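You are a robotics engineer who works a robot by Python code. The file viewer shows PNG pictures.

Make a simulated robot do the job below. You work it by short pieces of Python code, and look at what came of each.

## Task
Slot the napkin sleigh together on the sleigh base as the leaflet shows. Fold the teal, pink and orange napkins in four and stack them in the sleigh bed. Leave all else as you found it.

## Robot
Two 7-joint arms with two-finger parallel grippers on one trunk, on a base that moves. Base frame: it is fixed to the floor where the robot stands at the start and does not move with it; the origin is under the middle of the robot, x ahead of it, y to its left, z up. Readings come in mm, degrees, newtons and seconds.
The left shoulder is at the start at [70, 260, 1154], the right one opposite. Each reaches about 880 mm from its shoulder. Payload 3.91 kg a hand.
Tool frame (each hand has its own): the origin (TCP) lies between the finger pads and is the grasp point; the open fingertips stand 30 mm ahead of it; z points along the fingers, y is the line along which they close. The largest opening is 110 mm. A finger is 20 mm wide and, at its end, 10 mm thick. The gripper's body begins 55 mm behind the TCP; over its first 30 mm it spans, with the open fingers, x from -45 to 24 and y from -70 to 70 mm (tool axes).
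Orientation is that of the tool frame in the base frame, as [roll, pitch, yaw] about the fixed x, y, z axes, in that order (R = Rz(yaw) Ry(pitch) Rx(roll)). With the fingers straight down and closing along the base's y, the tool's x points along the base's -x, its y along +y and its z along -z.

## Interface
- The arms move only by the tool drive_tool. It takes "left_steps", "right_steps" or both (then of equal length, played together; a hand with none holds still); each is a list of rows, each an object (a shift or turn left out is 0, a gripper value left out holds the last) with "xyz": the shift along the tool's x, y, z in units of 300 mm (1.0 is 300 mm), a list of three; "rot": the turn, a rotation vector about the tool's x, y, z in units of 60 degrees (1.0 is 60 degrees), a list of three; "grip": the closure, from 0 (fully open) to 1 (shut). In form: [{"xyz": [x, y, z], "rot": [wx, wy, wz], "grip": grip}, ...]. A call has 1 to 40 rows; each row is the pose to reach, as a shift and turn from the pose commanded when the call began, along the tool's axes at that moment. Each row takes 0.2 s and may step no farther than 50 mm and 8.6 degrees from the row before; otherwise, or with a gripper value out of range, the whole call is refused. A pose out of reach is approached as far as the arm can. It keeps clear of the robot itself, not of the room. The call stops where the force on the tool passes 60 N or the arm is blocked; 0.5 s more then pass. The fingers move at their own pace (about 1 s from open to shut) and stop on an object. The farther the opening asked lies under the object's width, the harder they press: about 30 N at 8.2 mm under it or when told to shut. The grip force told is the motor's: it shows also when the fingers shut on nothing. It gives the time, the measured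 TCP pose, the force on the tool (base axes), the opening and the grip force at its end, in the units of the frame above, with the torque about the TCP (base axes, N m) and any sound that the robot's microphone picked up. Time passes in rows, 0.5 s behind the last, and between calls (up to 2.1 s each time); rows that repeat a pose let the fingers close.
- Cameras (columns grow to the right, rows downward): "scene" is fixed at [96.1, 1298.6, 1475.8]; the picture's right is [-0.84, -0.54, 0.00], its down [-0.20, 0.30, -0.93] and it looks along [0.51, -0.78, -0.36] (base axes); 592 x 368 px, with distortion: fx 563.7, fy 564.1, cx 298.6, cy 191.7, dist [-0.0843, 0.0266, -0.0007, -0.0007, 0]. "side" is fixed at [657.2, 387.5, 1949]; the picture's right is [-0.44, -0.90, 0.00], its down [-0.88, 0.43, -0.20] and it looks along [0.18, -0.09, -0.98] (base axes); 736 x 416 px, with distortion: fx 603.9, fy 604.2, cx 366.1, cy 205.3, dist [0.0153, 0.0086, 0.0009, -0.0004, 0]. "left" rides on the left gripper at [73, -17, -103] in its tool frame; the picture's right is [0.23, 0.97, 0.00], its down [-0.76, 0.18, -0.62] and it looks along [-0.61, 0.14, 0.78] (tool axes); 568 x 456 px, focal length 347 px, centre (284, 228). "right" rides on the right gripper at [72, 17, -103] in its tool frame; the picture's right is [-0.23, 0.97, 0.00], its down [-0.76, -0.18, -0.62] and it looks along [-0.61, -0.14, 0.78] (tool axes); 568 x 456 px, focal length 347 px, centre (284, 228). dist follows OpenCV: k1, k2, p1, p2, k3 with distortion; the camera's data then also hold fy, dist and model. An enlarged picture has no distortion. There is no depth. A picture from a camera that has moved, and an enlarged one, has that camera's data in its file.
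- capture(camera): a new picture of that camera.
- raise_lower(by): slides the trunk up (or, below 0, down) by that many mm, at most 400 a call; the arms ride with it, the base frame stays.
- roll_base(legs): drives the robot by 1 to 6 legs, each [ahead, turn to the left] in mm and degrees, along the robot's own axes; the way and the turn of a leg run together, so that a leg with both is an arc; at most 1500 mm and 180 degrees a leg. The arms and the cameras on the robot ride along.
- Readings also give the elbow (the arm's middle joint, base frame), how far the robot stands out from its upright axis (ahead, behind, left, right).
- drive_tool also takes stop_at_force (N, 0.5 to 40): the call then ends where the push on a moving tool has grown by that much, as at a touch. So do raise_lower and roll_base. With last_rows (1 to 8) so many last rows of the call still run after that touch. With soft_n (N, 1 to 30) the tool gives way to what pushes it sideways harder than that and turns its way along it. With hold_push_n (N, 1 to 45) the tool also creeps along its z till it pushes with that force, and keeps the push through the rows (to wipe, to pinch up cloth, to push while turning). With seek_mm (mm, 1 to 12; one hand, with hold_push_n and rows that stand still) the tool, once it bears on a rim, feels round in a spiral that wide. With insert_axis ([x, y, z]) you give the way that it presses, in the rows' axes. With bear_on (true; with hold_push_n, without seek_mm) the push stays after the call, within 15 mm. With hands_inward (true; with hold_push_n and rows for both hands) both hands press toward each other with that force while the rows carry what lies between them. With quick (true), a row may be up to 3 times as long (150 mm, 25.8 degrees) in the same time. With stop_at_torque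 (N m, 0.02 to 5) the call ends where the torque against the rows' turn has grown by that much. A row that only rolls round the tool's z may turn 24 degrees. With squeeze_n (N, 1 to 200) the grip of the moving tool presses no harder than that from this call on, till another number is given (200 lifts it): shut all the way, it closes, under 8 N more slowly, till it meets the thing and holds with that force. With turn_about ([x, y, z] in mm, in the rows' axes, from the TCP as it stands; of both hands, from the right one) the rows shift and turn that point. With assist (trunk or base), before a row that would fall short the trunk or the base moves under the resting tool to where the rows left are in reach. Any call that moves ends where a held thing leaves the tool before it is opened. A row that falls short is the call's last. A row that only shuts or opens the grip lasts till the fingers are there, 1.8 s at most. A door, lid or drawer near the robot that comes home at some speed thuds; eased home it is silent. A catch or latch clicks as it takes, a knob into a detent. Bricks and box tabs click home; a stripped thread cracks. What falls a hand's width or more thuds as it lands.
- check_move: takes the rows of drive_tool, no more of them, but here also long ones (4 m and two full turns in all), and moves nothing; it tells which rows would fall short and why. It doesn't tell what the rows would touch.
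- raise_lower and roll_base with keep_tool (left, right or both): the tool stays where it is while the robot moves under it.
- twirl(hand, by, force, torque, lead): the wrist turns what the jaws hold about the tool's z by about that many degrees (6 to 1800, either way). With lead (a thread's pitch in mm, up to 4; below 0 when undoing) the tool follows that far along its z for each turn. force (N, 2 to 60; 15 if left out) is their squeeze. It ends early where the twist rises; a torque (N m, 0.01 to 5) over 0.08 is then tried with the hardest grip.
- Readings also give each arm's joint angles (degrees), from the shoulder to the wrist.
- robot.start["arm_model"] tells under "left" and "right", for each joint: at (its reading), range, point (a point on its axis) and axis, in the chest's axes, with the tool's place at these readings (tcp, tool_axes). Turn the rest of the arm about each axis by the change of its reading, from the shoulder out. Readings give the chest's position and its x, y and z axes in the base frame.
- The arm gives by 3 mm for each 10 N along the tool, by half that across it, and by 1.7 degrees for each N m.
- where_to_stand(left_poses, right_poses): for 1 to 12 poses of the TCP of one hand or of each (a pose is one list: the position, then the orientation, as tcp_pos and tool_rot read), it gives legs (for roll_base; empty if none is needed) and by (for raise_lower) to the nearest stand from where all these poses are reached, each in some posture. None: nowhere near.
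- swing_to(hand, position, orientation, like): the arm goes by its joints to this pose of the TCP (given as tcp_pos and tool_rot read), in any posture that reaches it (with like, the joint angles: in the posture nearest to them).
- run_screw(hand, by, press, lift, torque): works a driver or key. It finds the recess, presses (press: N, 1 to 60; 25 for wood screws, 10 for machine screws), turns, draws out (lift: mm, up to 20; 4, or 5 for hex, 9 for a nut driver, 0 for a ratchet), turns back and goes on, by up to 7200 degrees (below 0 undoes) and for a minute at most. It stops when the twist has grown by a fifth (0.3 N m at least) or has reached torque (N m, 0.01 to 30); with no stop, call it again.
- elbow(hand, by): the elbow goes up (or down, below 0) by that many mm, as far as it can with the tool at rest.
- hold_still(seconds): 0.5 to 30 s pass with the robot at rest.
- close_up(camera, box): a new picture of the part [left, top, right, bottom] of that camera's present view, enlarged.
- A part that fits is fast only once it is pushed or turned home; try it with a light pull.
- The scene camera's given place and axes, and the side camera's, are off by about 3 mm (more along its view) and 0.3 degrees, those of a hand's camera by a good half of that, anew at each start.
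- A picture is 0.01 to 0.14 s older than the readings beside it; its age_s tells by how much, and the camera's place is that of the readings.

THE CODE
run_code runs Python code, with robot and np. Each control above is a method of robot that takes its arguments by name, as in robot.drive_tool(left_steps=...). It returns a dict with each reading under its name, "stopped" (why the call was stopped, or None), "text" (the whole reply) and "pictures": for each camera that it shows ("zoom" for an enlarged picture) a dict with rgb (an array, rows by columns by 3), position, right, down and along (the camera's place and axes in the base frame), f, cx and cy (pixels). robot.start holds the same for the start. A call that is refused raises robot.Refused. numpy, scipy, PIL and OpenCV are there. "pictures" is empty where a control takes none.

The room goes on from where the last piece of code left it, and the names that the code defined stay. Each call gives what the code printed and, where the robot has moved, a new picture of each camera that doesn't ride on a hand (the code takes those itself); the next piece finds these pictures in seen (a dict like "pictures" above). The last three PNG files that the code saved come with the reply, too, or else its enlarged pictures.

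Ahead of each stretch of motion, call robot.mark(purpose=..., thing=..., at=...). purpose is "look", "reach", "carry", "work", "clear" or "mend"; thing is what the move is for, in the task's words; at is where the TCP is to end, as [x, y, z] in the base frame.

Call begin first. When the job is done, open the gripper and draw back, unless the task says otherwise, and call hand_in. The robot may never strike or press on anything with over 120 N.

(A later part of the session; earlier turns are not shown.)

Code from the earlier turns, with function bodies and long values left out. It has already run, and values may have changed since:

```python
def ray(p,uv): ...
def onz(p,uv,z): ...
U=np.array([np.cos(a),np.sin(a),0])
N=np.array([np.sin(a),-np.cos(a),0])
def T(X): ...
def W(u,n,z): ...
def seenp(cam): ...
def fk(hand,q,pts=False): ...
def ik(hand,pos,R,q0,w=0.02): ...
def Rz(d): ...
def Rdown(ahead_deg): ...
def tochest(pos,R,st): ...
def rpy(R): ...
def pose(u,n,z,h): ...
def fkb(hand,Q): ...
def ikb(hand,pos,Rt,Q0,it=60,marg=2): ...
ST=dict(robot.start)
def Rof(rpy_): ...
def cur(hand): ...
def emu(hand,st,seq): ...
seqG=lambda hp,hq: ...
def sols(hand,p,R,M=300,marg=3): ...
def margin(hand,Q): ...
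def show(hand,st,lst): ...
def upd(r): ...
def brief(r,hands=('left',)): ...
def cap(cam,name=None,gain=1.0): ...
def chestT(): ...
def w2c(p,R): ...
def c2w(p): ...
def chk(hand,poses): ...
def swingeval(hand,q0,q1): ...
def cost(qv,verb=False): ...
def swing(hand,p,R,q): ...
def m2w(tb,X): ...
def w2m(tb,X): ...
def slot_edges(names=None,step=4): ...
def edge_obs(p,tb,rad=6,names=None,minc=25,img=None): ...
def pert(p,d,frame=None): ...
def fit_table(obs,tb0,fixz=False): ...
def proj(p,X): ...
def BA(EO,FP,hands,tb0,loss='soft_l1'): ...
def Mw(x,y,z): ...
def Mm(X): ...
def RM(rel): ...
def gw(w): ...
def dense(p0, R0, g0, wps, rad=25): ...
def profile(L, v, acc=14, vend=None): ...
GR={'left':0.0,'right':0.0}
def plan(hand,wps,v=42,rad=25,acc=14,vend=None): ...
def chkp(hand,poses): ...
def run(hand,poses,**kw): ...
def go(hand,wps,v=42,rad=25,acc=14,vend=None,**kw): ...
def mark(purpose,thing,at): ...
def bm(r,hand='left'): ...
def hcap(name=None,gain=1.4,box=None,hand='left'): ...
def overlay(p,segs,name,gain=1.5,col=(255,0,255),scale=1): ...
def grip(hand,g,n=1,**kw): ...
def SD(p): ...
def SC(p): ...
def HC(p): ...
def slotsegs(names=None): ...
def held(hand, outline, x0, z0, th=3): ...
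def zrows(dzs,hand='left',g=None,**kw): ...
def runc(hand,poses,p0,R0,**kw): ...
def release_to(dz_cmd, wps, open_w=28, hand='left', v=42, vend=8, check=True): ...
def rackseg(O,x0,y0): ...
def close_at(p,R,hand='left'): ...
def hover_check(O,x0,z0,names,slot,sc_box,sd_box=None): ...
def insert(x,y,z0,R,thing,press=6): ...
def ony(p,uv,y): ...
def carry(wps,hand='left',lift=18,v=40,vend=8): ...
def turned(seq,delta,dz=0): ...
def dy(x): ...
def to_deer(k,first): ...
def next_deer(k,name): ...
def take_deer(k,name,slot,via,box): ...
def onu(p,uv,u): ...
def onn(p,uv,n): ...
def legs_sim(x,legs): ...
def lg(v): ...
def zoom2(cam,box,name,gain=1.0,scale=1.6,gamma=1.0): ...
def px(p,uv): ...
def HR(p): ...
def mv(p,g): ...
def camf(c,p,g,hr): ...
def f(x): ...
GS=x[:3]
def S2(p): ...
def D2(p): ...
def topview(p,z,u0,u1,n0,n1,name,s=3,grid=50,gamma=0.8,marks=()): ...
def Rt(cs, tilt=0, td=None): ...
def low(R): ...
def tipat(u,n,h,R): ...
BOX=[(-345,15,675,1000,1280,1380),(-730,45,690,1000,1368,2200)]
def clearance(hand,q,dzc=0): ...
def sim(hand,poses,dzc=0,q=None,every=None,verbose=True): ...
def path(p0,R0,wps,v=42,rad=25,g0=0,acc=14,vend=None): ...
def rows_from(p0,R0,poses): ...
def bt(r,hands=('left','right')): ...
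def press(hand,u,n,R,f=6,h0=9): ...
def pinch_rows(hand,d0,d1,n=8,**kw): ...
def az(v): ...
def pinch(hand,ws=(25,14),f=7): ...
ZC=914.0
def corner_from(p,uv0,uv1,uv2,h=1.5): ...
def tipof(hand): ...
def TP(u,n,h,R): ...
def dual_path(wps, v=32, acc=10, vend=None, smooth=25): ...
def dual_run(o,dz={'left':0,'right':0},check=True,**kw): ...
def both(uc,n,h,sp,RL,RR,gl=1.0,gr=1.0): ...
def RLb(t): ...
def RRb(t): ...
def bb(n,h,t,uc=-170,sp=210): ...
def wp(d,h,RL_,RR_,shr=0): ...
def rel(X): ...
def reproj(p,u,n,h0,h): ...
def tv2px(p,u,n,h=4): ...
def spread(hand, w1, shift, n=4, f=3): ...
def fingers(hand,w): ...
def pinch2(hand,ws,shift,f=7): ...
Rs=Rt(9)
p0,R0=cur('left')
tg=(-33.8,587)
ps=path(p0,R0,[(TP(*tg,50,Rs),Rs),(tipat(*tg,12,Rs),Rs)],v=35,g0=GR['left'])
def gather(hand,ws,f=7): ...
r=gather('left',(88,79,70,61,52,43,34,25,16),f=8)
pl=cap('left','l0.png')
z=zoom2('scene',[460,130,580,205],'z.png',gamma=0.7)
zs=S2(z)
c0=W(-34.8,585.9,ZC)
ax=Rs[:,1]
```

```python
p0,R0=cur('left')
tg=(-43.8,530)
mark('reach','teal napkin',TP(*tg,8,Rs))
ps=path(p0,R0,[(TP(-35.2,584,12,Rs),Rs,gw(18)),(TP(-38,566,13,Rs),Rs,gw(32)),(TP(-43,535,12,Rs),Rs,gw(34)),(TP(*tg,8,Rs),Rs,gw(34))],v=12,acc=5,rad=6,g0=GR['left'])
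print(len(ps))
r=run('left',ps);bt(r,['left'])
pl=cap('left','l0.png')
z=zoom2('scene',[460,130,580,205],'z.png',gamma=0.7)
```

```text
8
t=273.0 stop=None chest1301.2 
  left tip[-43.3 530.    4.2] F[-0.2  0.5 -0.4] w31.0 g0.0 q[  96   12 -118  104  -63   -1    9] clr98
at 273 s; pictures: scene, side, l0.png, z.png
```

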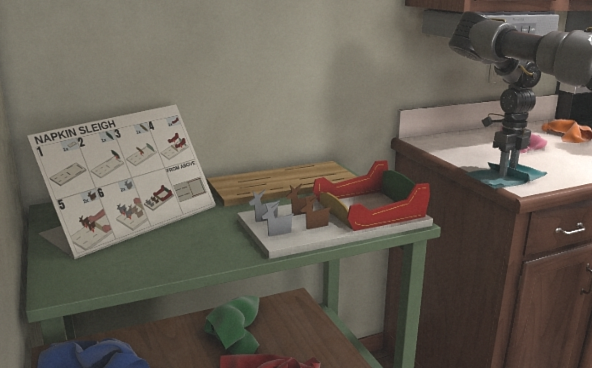

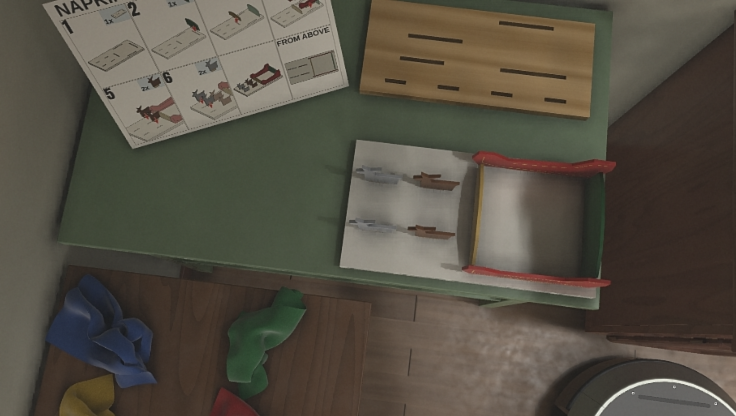

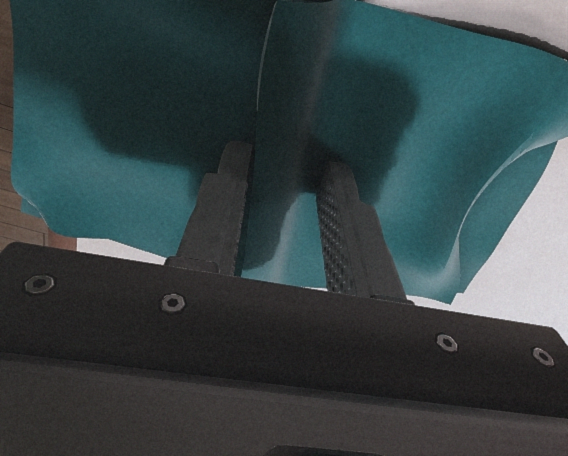

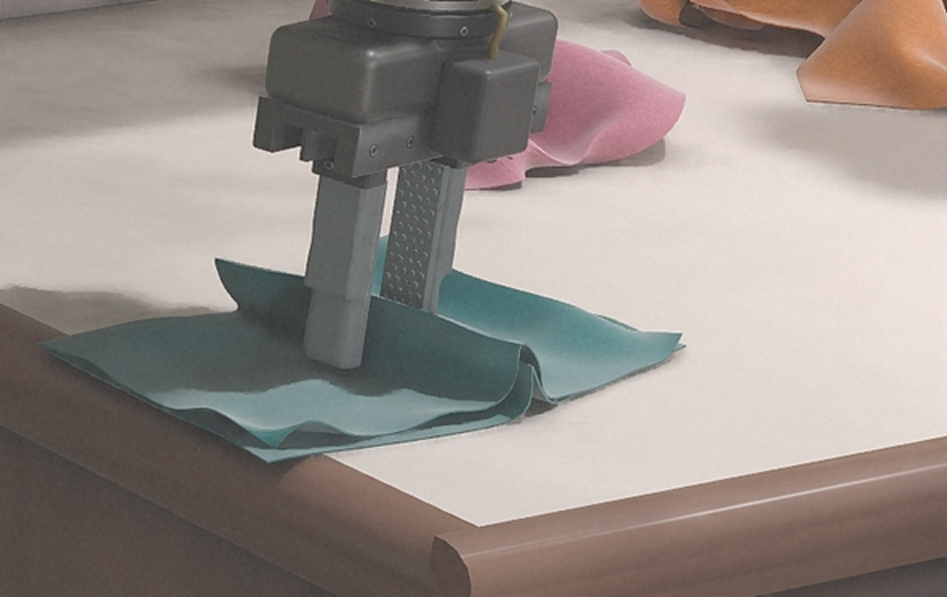

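```python
def Mn(x,y,z):
    X=Mw(x,y,z);c0=W(100,550,0);return c0+Rz(GS[2])@(X-c0)+GS[0]*U+GS[1]*N
print('bed centre',T(Mn(0,0,0)),'x axis',T(Mn(100,0,0)-Mn(0,0,0)),'y axis',T(Mn(0,100,0)-Mn(0,0,0)))
mark('work','teal napkin',cur('left')[0])
r=upd(robot.drive_tool(left_steps=[{'grip':gw(22)},{'grip':gw(14)},{'grip':1.0}]));GR['left']=1.0;bt(r,['left'])
z=zoom2('scene',[460,130,580,205],'z0.png',gamma=0.7)
```

```text
bed centre [426.44 533.14 881.58] x axis [100.    -0.83   0.  ] y axis [  0.83 100.     0.  ]
t=279.4 stop=None chest1301.2 
  left tip[-43.4 529.7   5.2] F[-0.1  0.4  0.8] w5.5 g5.0 q[  96   12 -118  104  -63   -1    9] clr98
at 279 s; pictures: scene, side, z0.png
```

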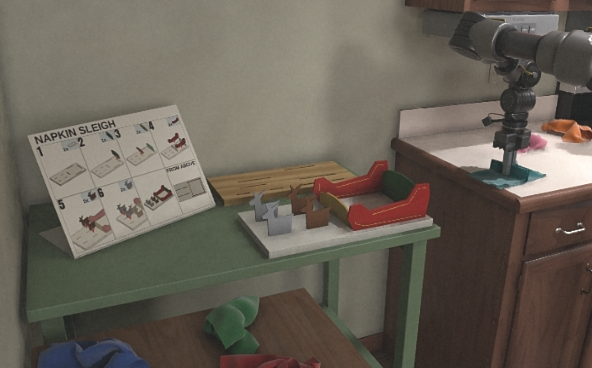

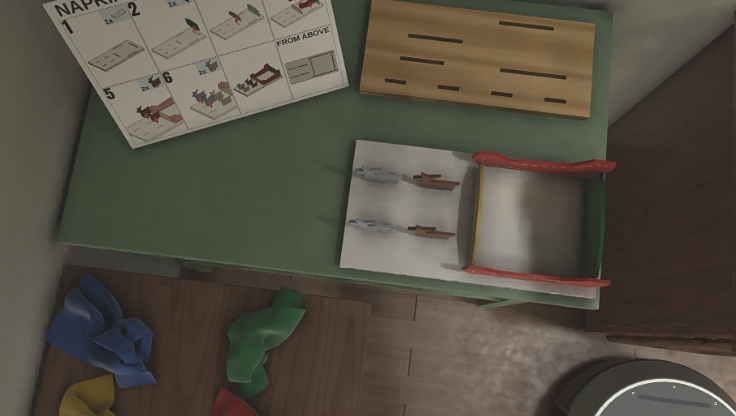

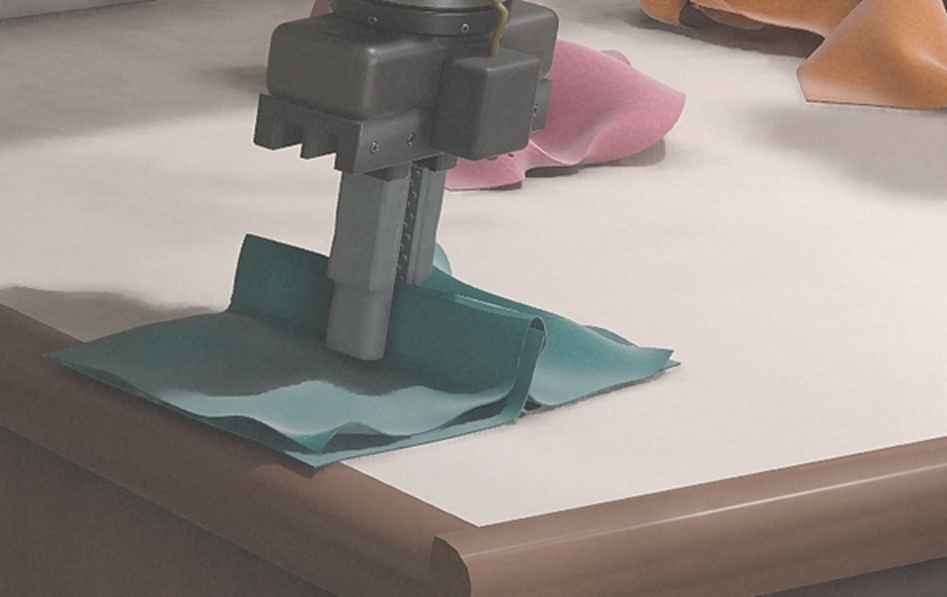

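```python
Rb=Rt(0.5)
p0,R0=cur('left')
tg=(235,534,150)
mark('carry','teal napkin',TP(*tg,Rb))
ps=path(p0,R0,[(TP(-43,529,135,Rs),Rs),(TP(30,530,155,Rt(6)),Rt(6)),(TP(*tg,Rb),Rb)],v=26,acc=7,rad=40,g0=1.0)
print(len(ps));sim('left',ps);t=chkp('left',ps);print(t[:200])
if 'every row' in t:
    r=run('left',ps);bt(r,['left'])
    pl=cap('left','l0.png')
    z=zoom2('scene',[300,90,480,240],'z.png',gamma=0.7)
```

```text
19
left end [ 125.   48. -134.  112.  -67.   15.  -32.] max err 0.0 min clear 77
every row is in reach
t=283.6 stop=None chest1300.7 
  left tip[235.4 533.8 148.7] F[-0.4 -0.  -0.8] w3.0 g29.5 q[ 119   51 -123  112  -74   13  -33] clr192
at 284 s; pictures: scene, side, l0.png, z.png
```

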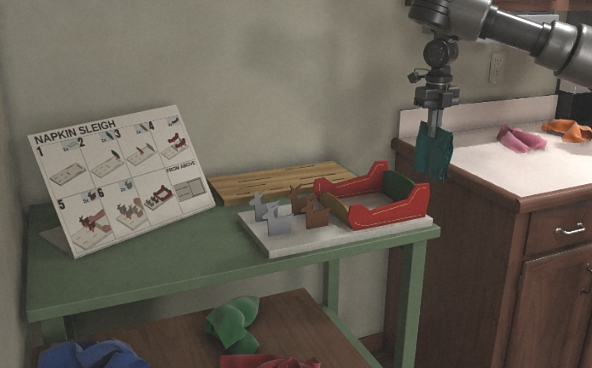

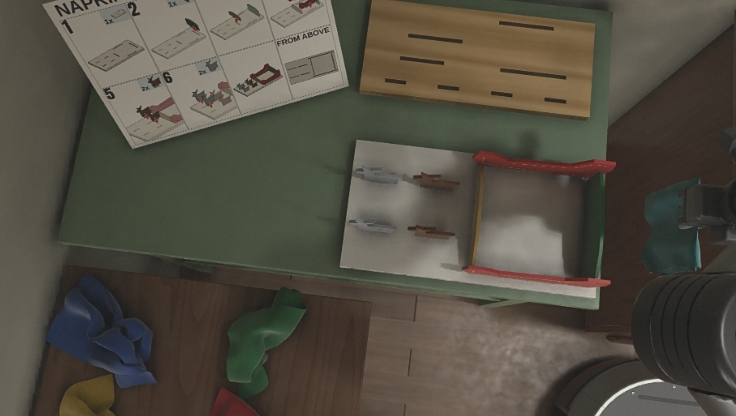

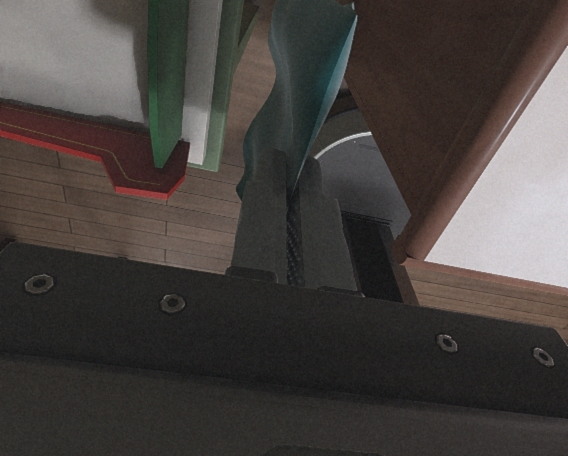

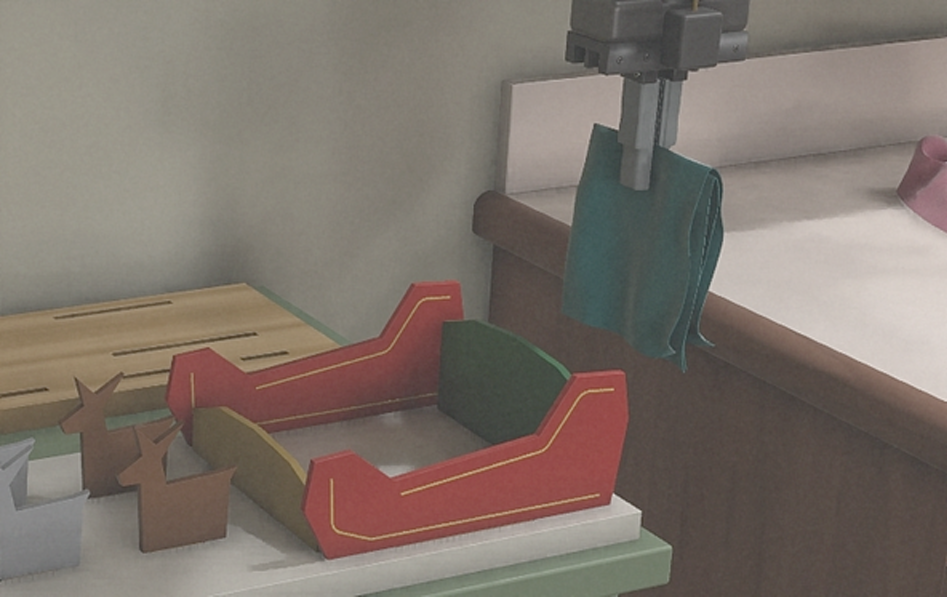

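```python
zs=S2(z);zs['sc']=z['sc']
for nm,uv in dict(topfar=(596,124),topnear=(716,168),botfar=(563,315),botnear=(684,372),botnear2=(655,358),botnear3=(715,343)).items():
    print(nm,np.round(T(onu(zs,px(z,uv),235))-[0,0,ZC],1))
pl=cap('left');ph=HC(pl)
segs=[(Mn(-98,-96,0),Mn(-98,96,0)),(Mn(-95,-96,0),Mn(95,-96,0)),(Mn(-98,-96,84),Mn(-98,96,84)),(Mn(-50,-99,54),Mn(57,-99,54)),(Mn(-120,-99,96),Mn(-60,-99,96))]
overlay(ph,segs,'o.png',gain=1.6,scale=2)
pd=cap('side');overlay(D2(pd),segs,'o2.png',gain=1.3,scale=2)
```

```text
topfar [235.  595.8 176.1]
topnear [235.  462.9 178.6]
botfar [235.  616.3  29. ]
botnear [235.  473.7  34.5]
botnear2 [235.  505.9  33.5]
botnear3 [235.  445.4  64.8]
at 284 s; pictures: o.png, o2.png
```

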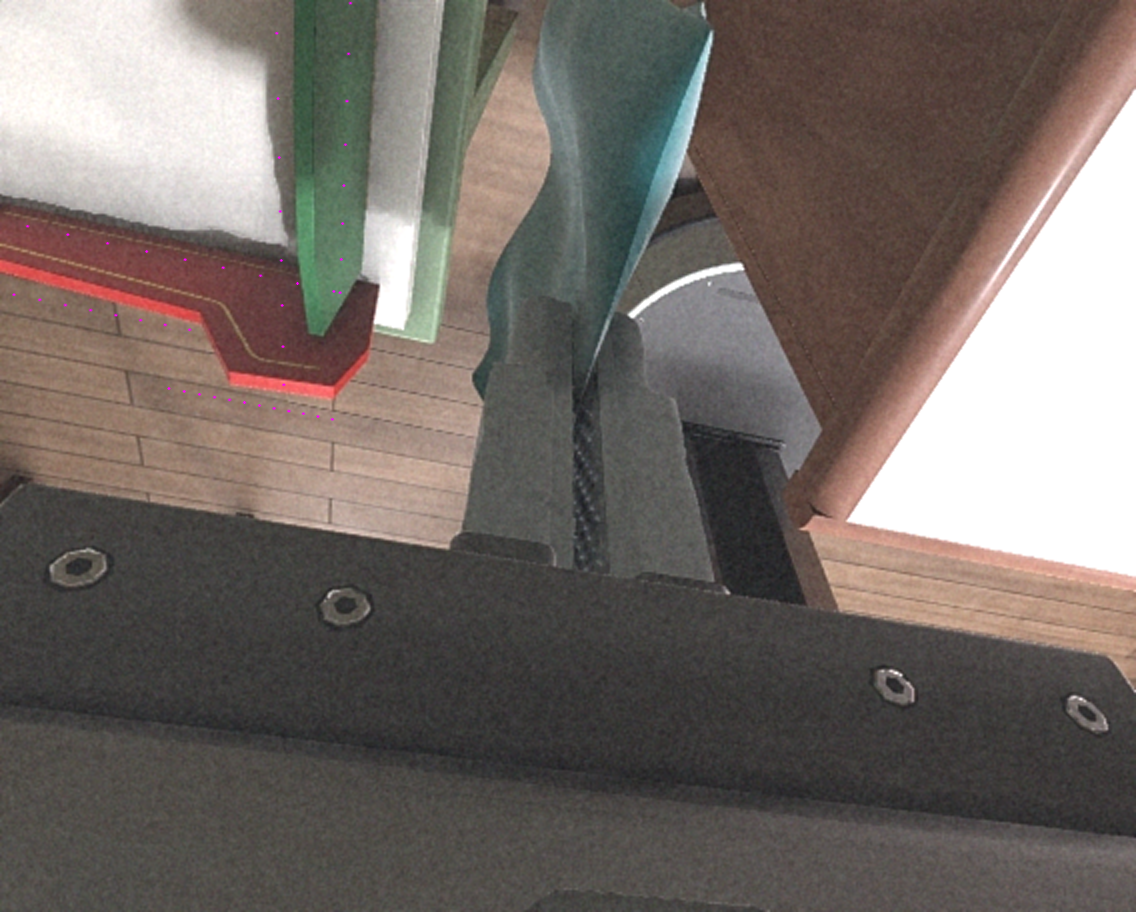

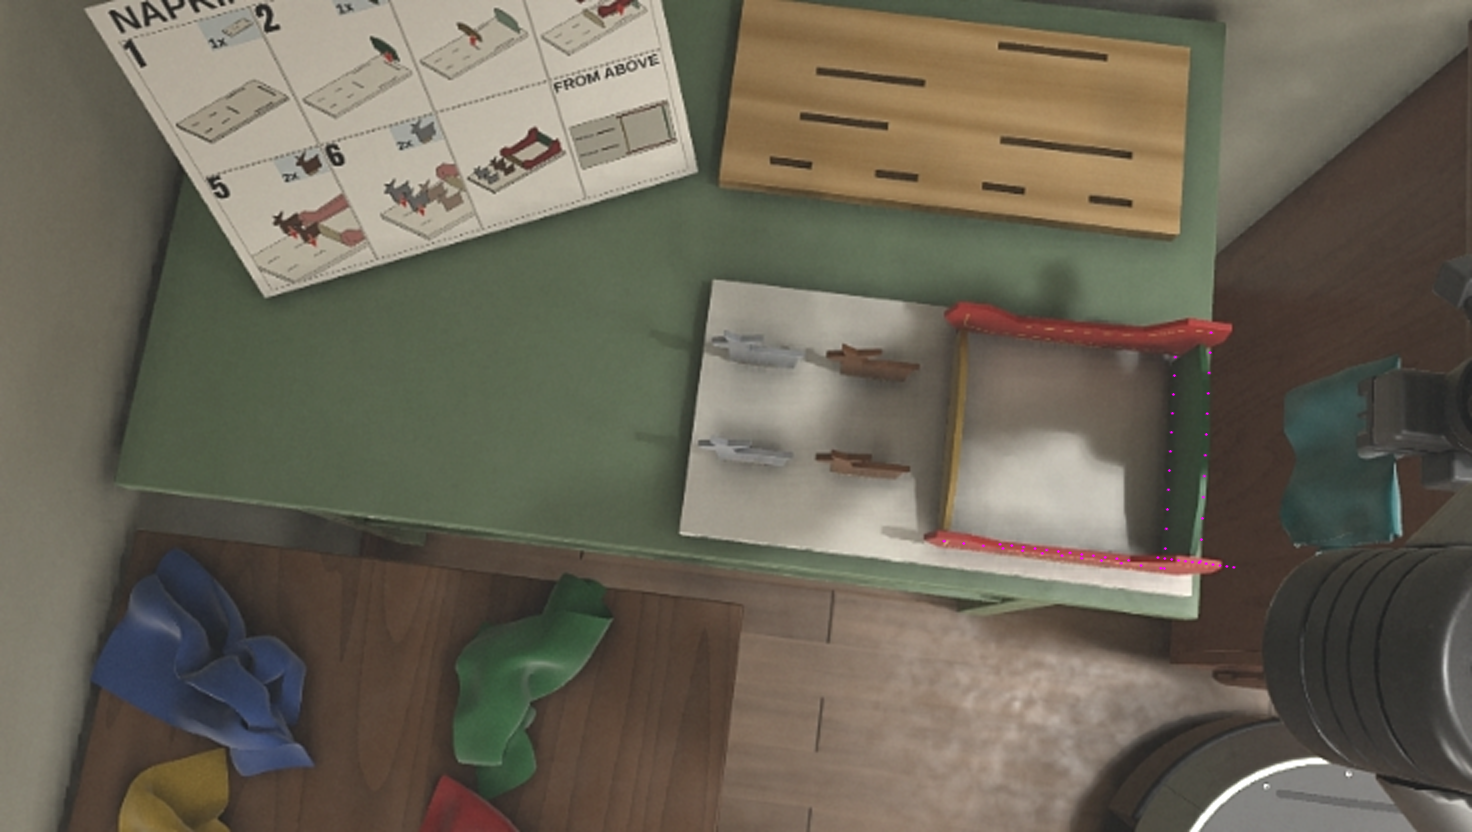

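```python
zl=zoom2('left',[0,0,240,200],'z1.png',gamma=0.6,scale=1.8)
print(zl['rgb'].shape)
ph['sc']=2
for nm,uv,zz in [('red inner base a',(0,205),881.6),('red inner base b',(290,253),881.6),('green outer base a',(378,0),881.6),('green outer base b',(360,280),881.6),('green top mid',(303,20),965.6),('red top rear',(335,392),977.6),('red top front of tall',(230,380),977.6),('base corner',(405,327),881.6)]:
    print(nm,np.round(T(onz(ph,px(ph,uv),zz)),1))
print('model base corner guess',[np.round(T(Mn(*c)),1) for c in [(-101,-96,0),(-98,0,84)]])
```

```text
(456, 568, 3)
red inner base a [478.5 444.1 881.6]
red inner base b [351.2 452.5 881.6]
green outer base a [318.3 563.5 881.6]
green outer base b [318.3 446.8 881.6]
green top mid [321.2 565.1 965.6]
red top rear [304.9 447.9 977.6]
red top front of tall [343.  443.9 977.6]
base corner [294.8 426.7 881.6]
model base corner guess [array([324.6, 438. , 881.6]), array([328.4, 534. , 965.6])]
at 284 s; pictures: z1.png
```

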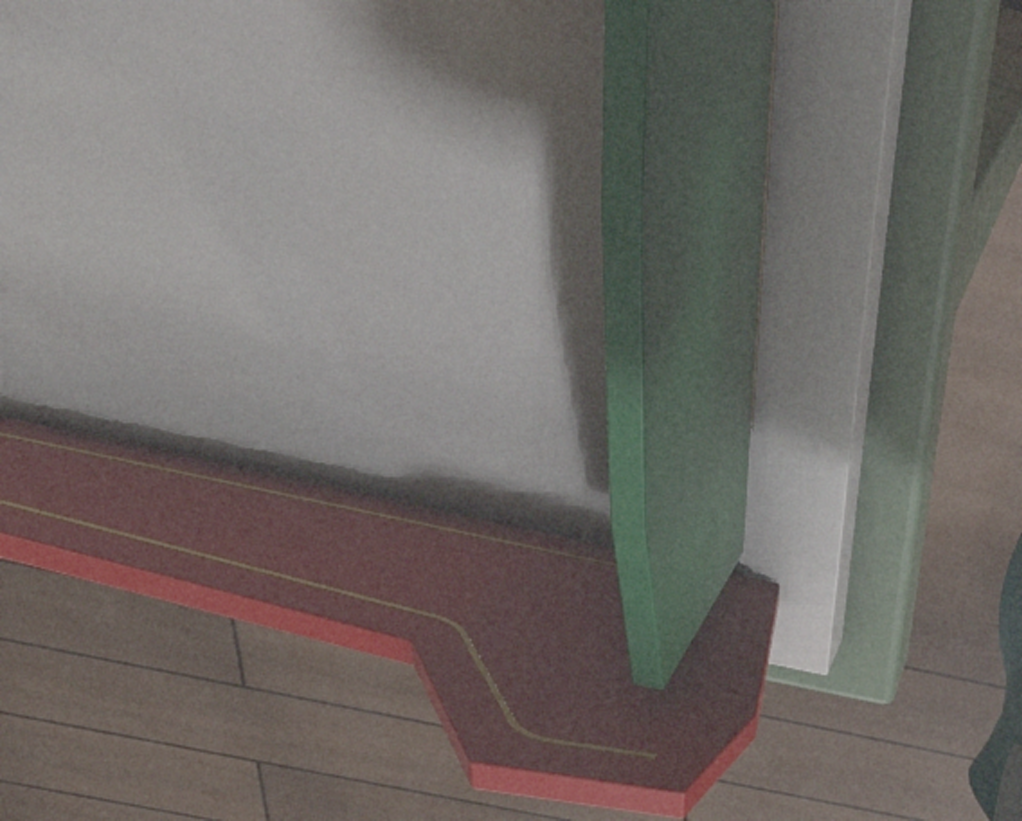

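```python
BED=np.array([419.3,541.5]);ZB=881.6
def BP(x,y,zb,R): return TP(BED[0]+x,BED[1]+y,ZB+zb-ZC,R)
def Rl(t): return Rt(0.5,t,-90)
def lay_wps(dz=0,xe=38,y=0):
    return [(BP(-135,y,152,Rl(0)),Rl(0)),(BP(-92,y,145,Rl(2)),Rl(2)),(BP(-58,y,95,Rl(7)),Rl(7)),(BP(-28,y,48+dz,Rl(12)),Rl(12)),(BP(8,y,26+dz,Rl(15)),Rl(15)),(BP(xe,y,18+dz,Rl(15)),Rl(15))]
p0,R0=cur('left')
ps=path(p0,R0,lay_wps(),v=18,acc=6,rad=20,g0=1.0)
print(len(ps));sim('left',ps);t=chkp('left',ps);print(t[:300])
if 'every row' in t:
    mark('carry','teal napkin',ps[-1][0])
    r=run('left',ps);bt(r,['left'])
    pl=cap('left','l0.png')
    z=zoom2('scene',[300,140,445,240],'z.png',gamma=0.7)
    z2=zoom2('side',[460,140,625,300],'z2.png',gamma=0.7)
```

```text
19
left end [  95.   59. -136.   58.  -53.   38.  -83.] max err 0.0 min clear 194
every row is in reach
t=288.6 stop=None chest1300.4 
  left tip[457.7 541.4 -15.1] F[-0.3  0.2 -0.1] w3.0 g29.4 q[  90   59 -126   55  -60   35  -89] clr438
at 289 s; pictures: scene, side, l0.png, z.png, z2.png
```

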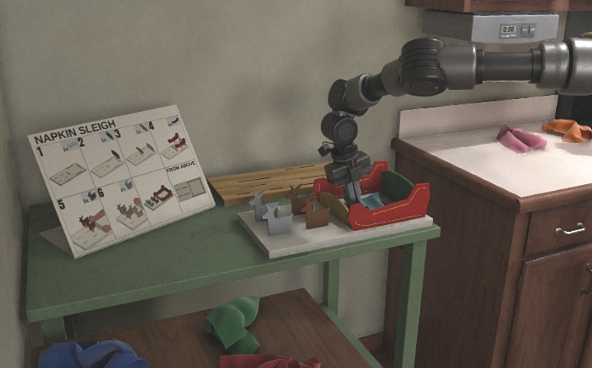

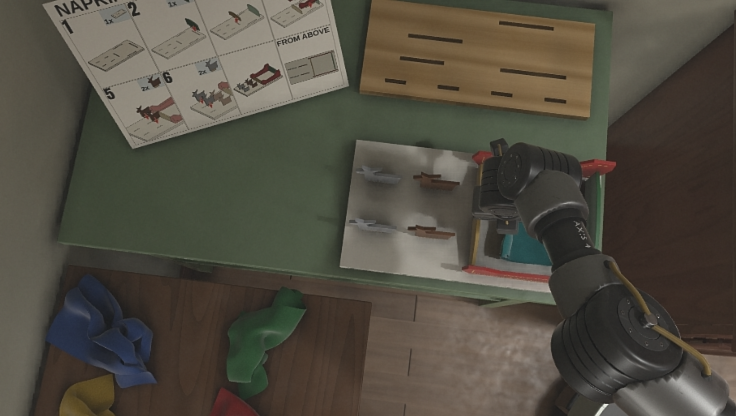

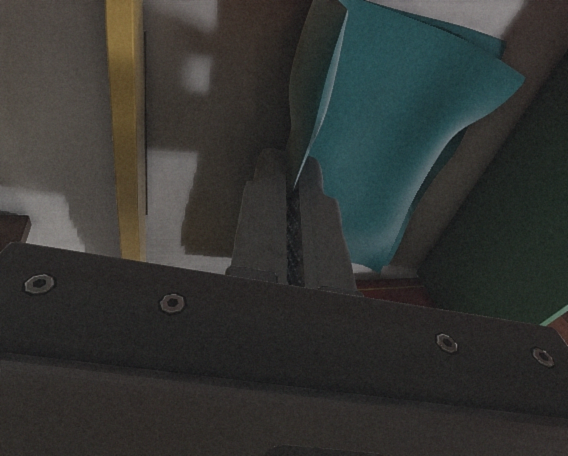

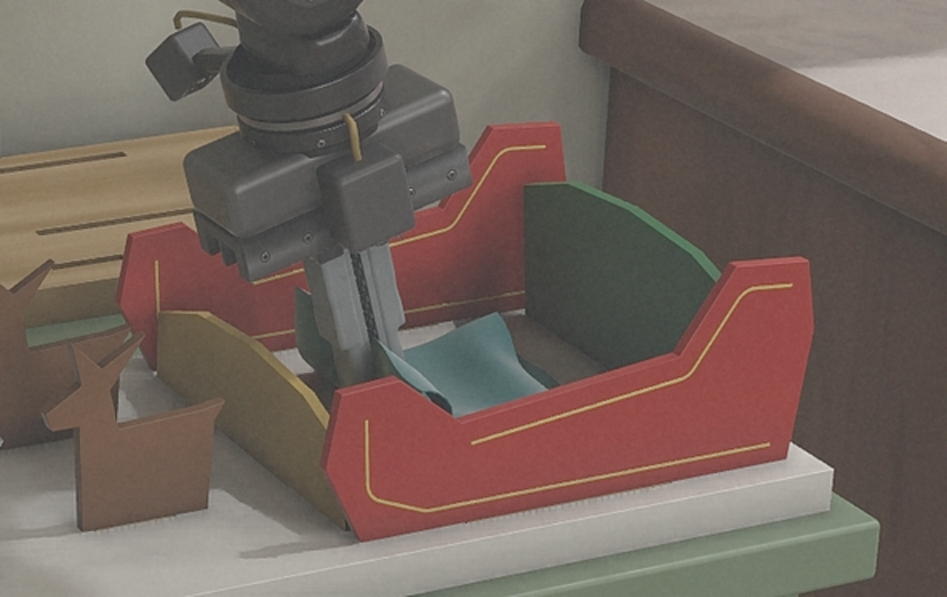

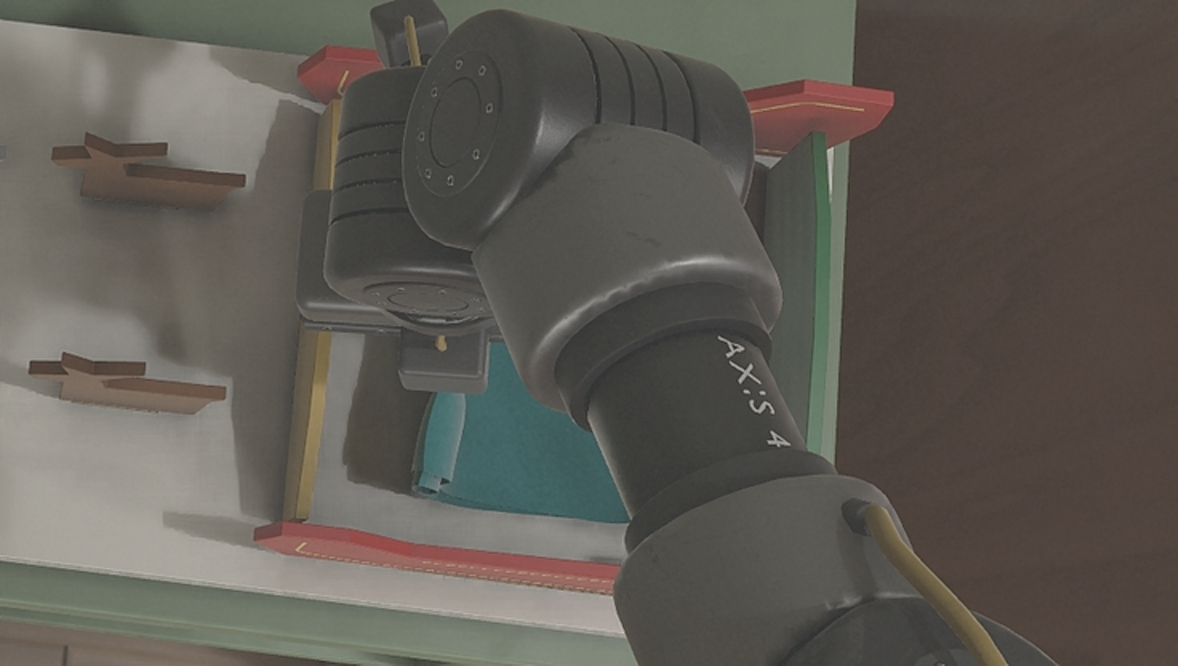

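```python
pl=cap('left')
topview(HC(pl),ZB+4,310,530,430,650,'t.png',s=4,grid=20,gamma=0.55)
z1=zoom2('left',[260,0,568,290],'z1.png',gamma=0.5,scale=1.8)
```

```text
at 289 s; pictures: t.png, z1.png
```

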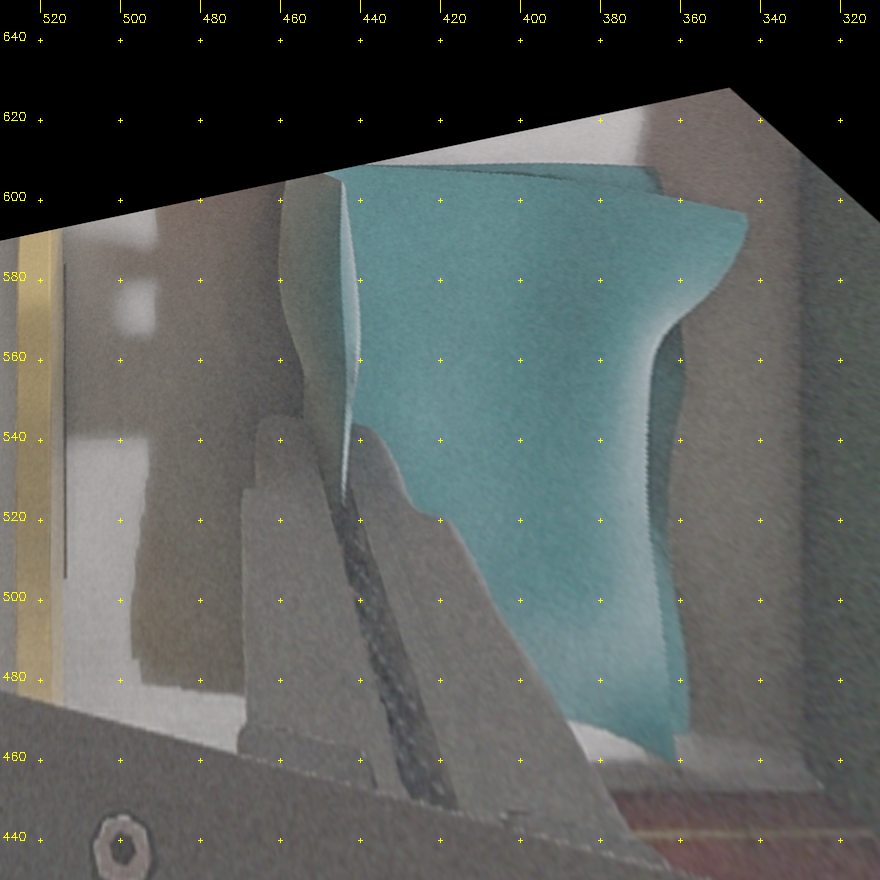

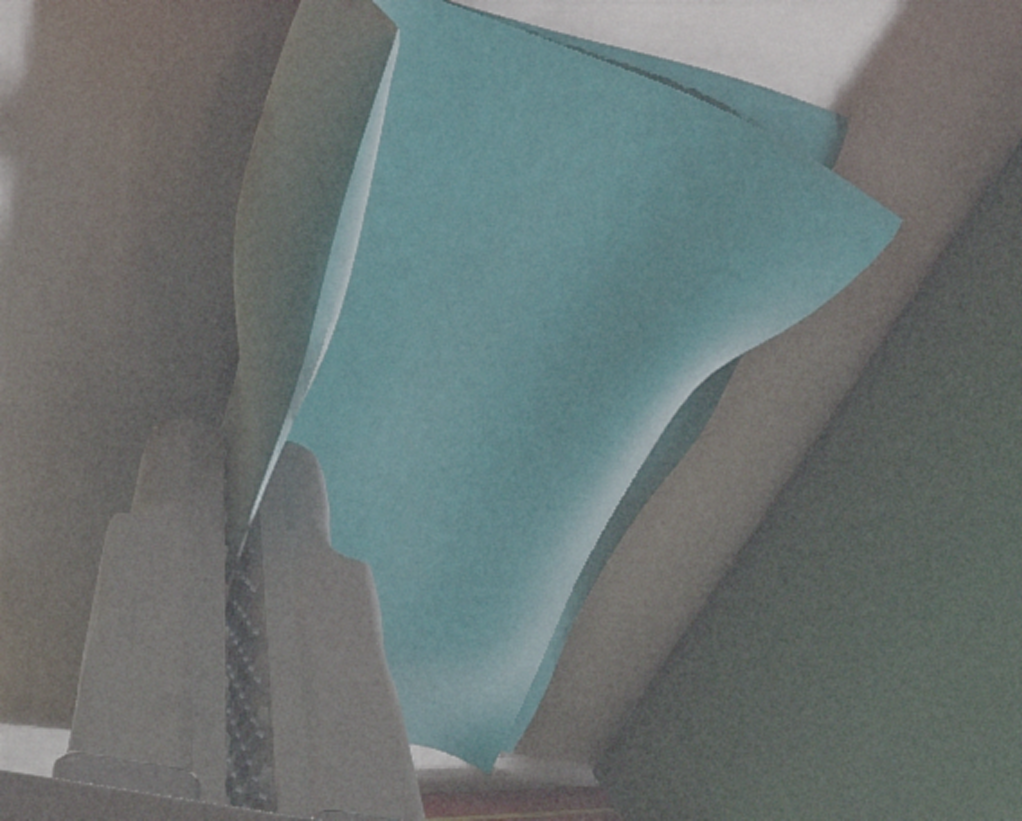

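```python
p0,R0=cur('left')
mark('clear','teal napkin',BP(20,-5,170,Rl(0)))
ps=[(BP(39,0,18,Rl(15)),Rl(15),gw(16)),(BP(40,0,19,Rl(15)),Rl(15),gw(30)),(BP(41,0,21,Rl(15)),Rl(15),gw(44)),(BP(42,0,27,Rl(15)),Rl(15),gw(44))]
ps+=path(ps[-1][0],Rl(15),[(BP(48,0,70,Rl(12)),Rl(12),gw(44)),(BP(20,-5,170,Rl(0)),Rl(0),gw(44))],v=30,acc=8,g0=gw(44))
r=run('left',ps);bt(r,['left'])
pl=cap('left')
topview(HC(pl),ZB+4,310,530,430,650,'t.png',s=4,grid=20,gamma=0.55)
z=zoom2('scene',[300,140,445,240],'z.png',gamma=0.7)
```

```text
t=291.9 stop=None chest1300.9 
  left tip[439.1 536.  137.6] F[-0.   0.1 -0.5] w43.9 g0.1 q[ 119   64 -127   81  -81   14  -76] clr350
at 292 s; pictures: scene, side, t.png, z.png
```

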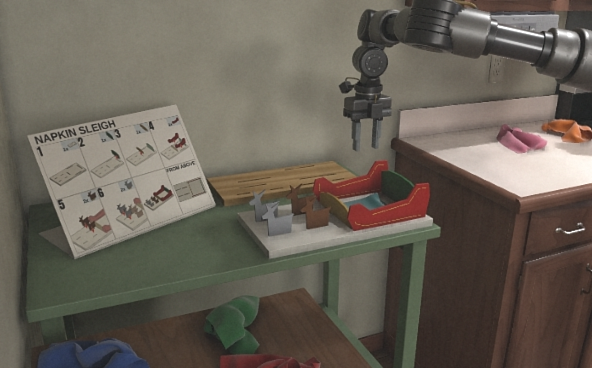

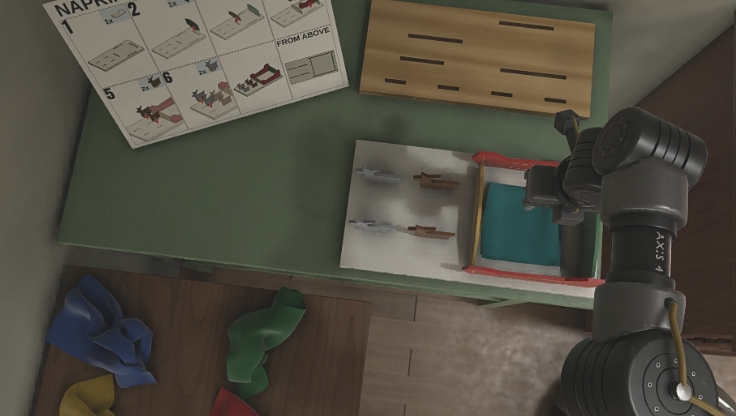

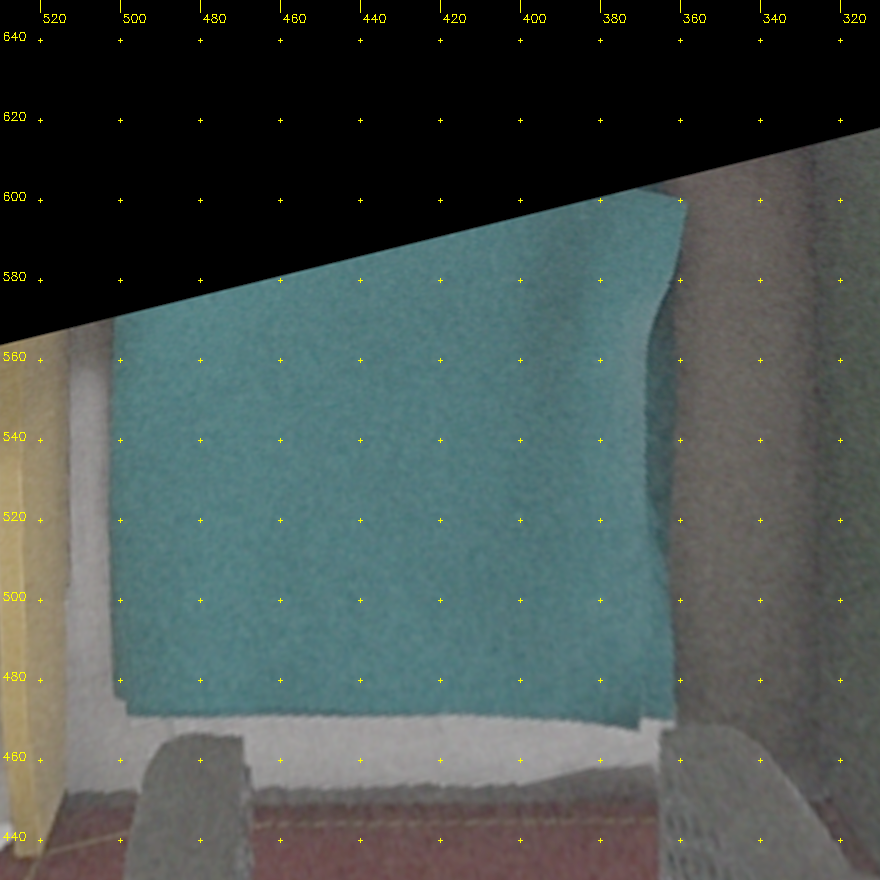

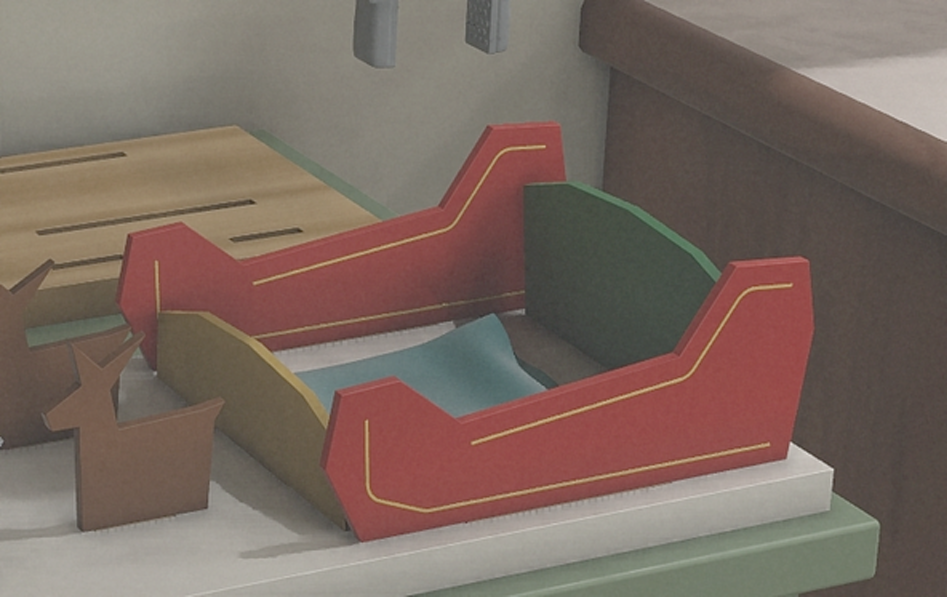

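```python
pr=cap('right','r.png')
zr=zoom2('right',[0,30,220,250],'z1.png',gamma=0.9,scale=2.0)
z=zoom2('scene',[485,112,592,160],'z.png',gamma=0.7)
print(np.round(T(HR(pr)['position']),0))
```

```text
[-514.  562. 1277.]
at 292 s; pictures: r.png, z1.png, z.png
```

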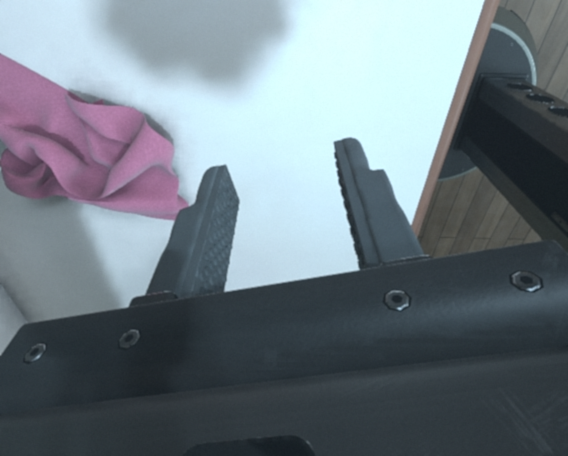

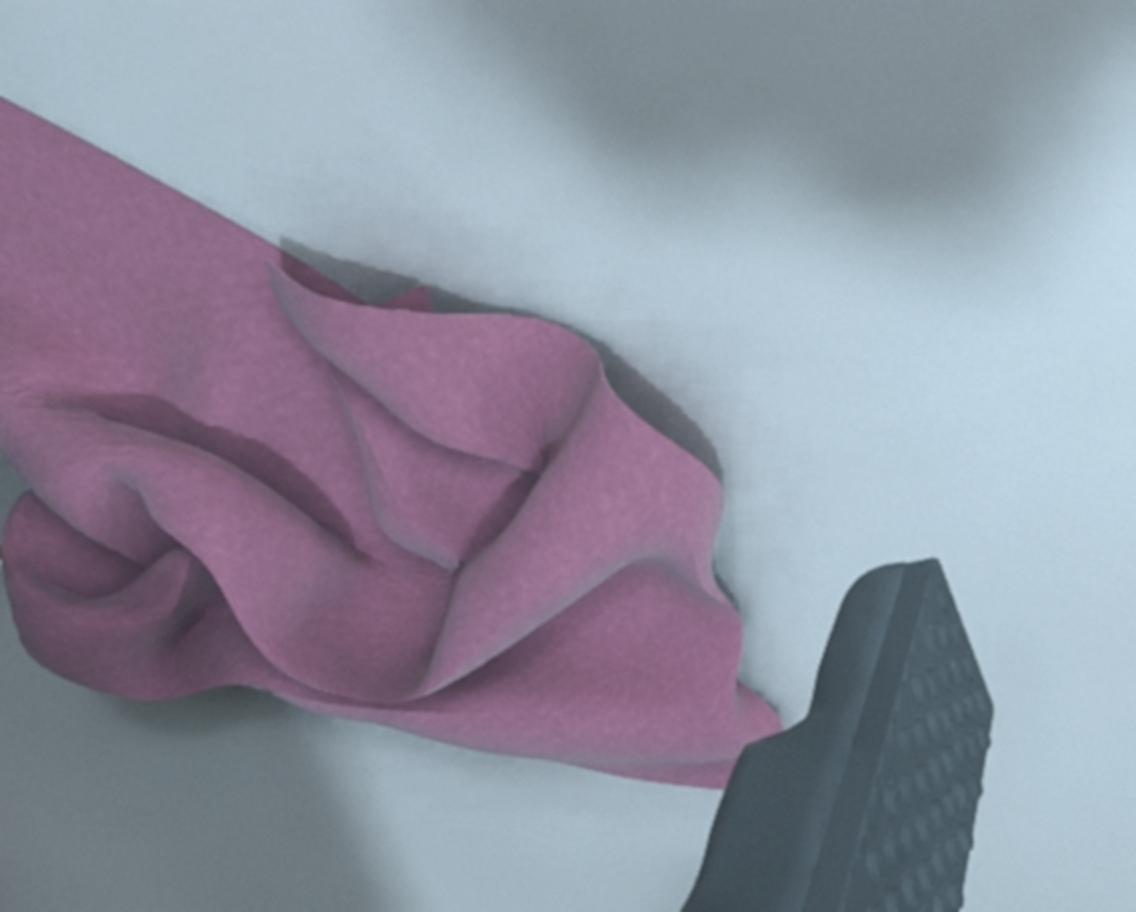

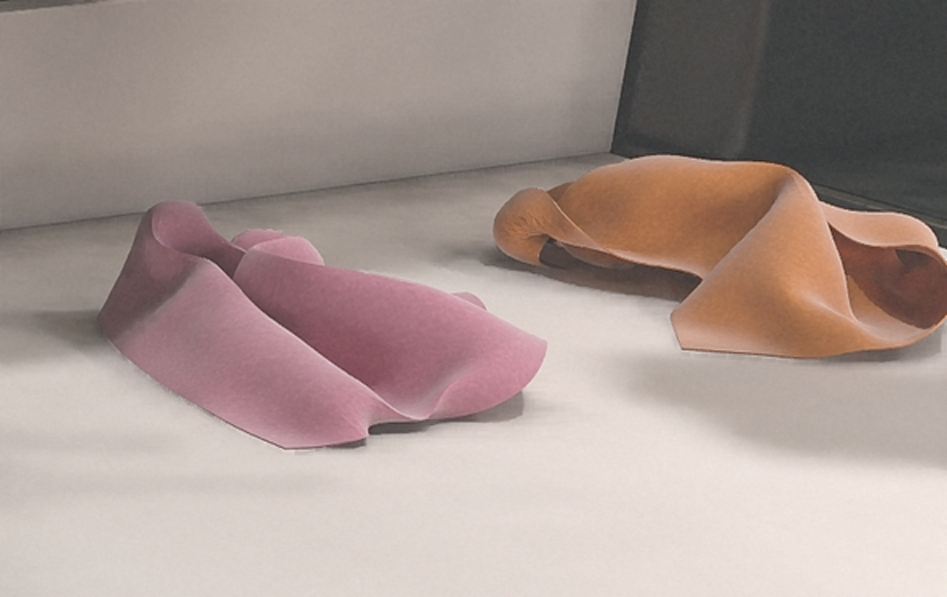

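```python
zs=S2(z);zs['sc']=z['sc']
c,bis=corner_from(zs,(285,448),(200,405),(330,446))
zh=HR(zr);zh['sc']=zr['sc']
for uv in [(722,787),(600,770),(780,722),(740,685),(430,288),(0,97),(275,245)]:
    print(uv,np.round(T(onz(zh,px(zr,uv),ZC+1.5))[:2],1))
cs=-55;Rp=Rt(cs,32)
b=np.array([np.sin(np.radians(cs)),np.cos(np.radians(cs))])
g=np.array([-234.5,689])+31*b
p0,R0=cur('left')
hov=g-45*b
wps=[(TP(120,545,150,Rt(-10,5)),Rt(-10,5),gw(44)),(TP(hov[0]+60,hov[1]-60,95,Rt(-45,28)),Rt(-45,28),gw(44)),(TP(*hov,65,Rp),Rp,gw(44))]
ps=path(p0,R0,wps,v=42,rad=60,g0=GR['left'])
print(len(ps));sim('left',ps+[(tipat(*g,3,Rp),Rp,gw(44))]);print(chkp('left',ps+[(tipat(*g,3,Rp),Rp,gw(44))])[:300])
print('hover',hov,'right tip',tipof('right'))
```

```text
corner [-226.06  681.67] bisector az -57.34533603796123 angle 95.05234246531941
(722, 787) [-233.1  698.5]
(600, 770) [-238.7  735.6]
(780, 722) [-258.8  676.6]
(740, 685) [-271.9  686.6]
(430, 288) [-387.8  744.8]
(0, 97) [-428.6  830.8]
(275, 245) [-397.1  779.6]
20
left end [  88.   -7. -120.   60.  -32.    2.  -70.] max err 0.0 min clear 35
every row is in reach
hover [-223.03  680.97] right tip [-439.78  559.84  230.9 ]
at 292 s; pictures: scene, side
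```

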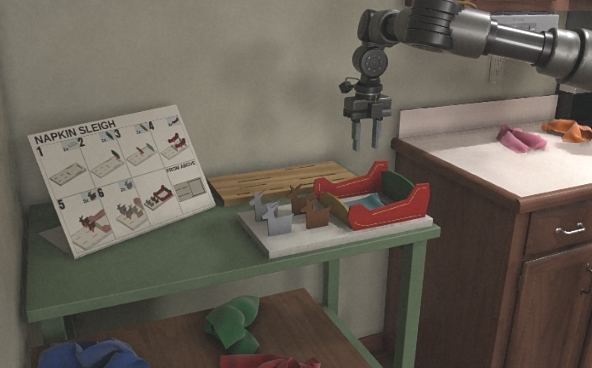

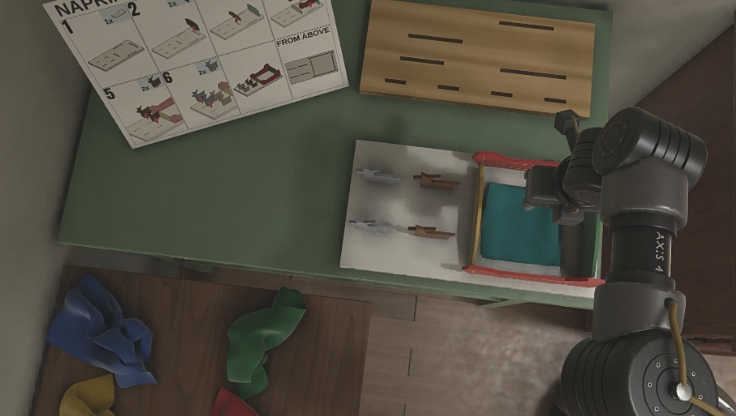

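```python
print(BOX)
wps=[(TP(150,530,135,Rt(-10,5)),Rt(-10,5),gw(44)),(TP(hov[0]+90,hov[1]-85,75,Rt(-48,30)),Rt(-48,30),gw(44)),(TP(*hov,50,Rp),Rp,gw(44))]
ps=path(p0,R0,wps,v=42,rad=60,g0=GR['left'])
print(len(ps));sim('left',ps+[(tipat(*g,3,Rp),Rp,gw(44))],every=2)
```

```text
[(-345, 15, 675, 1000, 1280, 1380), (-730, 45, 690, 1000, 1368, 2200)]
20
   0 [ 428.  536. 1081.] [ 119.   64. -127.   83.  -81.   13.  -74.] 0.0 342
   2 [ 367.  534. 1081.] [ 119.   63. -125.   96.  -79.   11.  -62.] 0.0 295
   4 [ 287.  531. 1080.] [ 118.   59. -123.  109.  -76.    9.  -48.] 0.0 239
   6 [ 207.  529. 1079.] [ 116.   51. -120.  117.  -72.    7.  -34.] 0.0 188
   8 [ 128.  534. 1072.] [ 114.   42. -118.  121.  -67.    3.  -26.] 0.0 129
   10 [  52.  549. 1056.] [ 109.   34. -117.  122.  -60.   -5.  -29.] 0.0 102
   12 [ -24.  565. 1038.] [ 105.   26. -116.  118.  -53.  -13.  -36.] 0.0 111
   14 [ -99.  584. 1020.] [ 100.   19. -115.  112.  -46.  -18.  -48.] 0.0 97
   16 [-162.  625. 1003.] [  96.   11. -115.   97.  -40.  -14.  -59.] 0.0 68
   18 [-203.  665.  991.] [  93.    4. -115.   82.  -37.   -6.  -67.] 0.0 45
   20 [-253.  702.  946.] [  87.   -6. -118.   60.  -34.    2.  -73.] 0.0 61
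left end [  87.   -6. -118.   60.  -34.    2.  -73.] max err 0.0 min clear 42
at 292 s; pictures: none, as the robot has not moved
```

```python
mark('reach','pink napkin',ps[-1][0])
r=run('left',ps);bt(r,['left'])
pl=cap('left','l.png')
topview(HC(pl),ZC+1.5,-360,-180,630,800,'t.png',s=5,grid=20,gamma=0.7)
```

```text
t=296.3 stop=None chest1299.4 
  left tip[-217.6  675.6   48.5] F[ 0.   0.  -0.3] w43.9 g0.0 q[  91    5 -110   80  -40   -7  -71] clr40
at 296 s; pictures: scene, side, l.png, t.png
```

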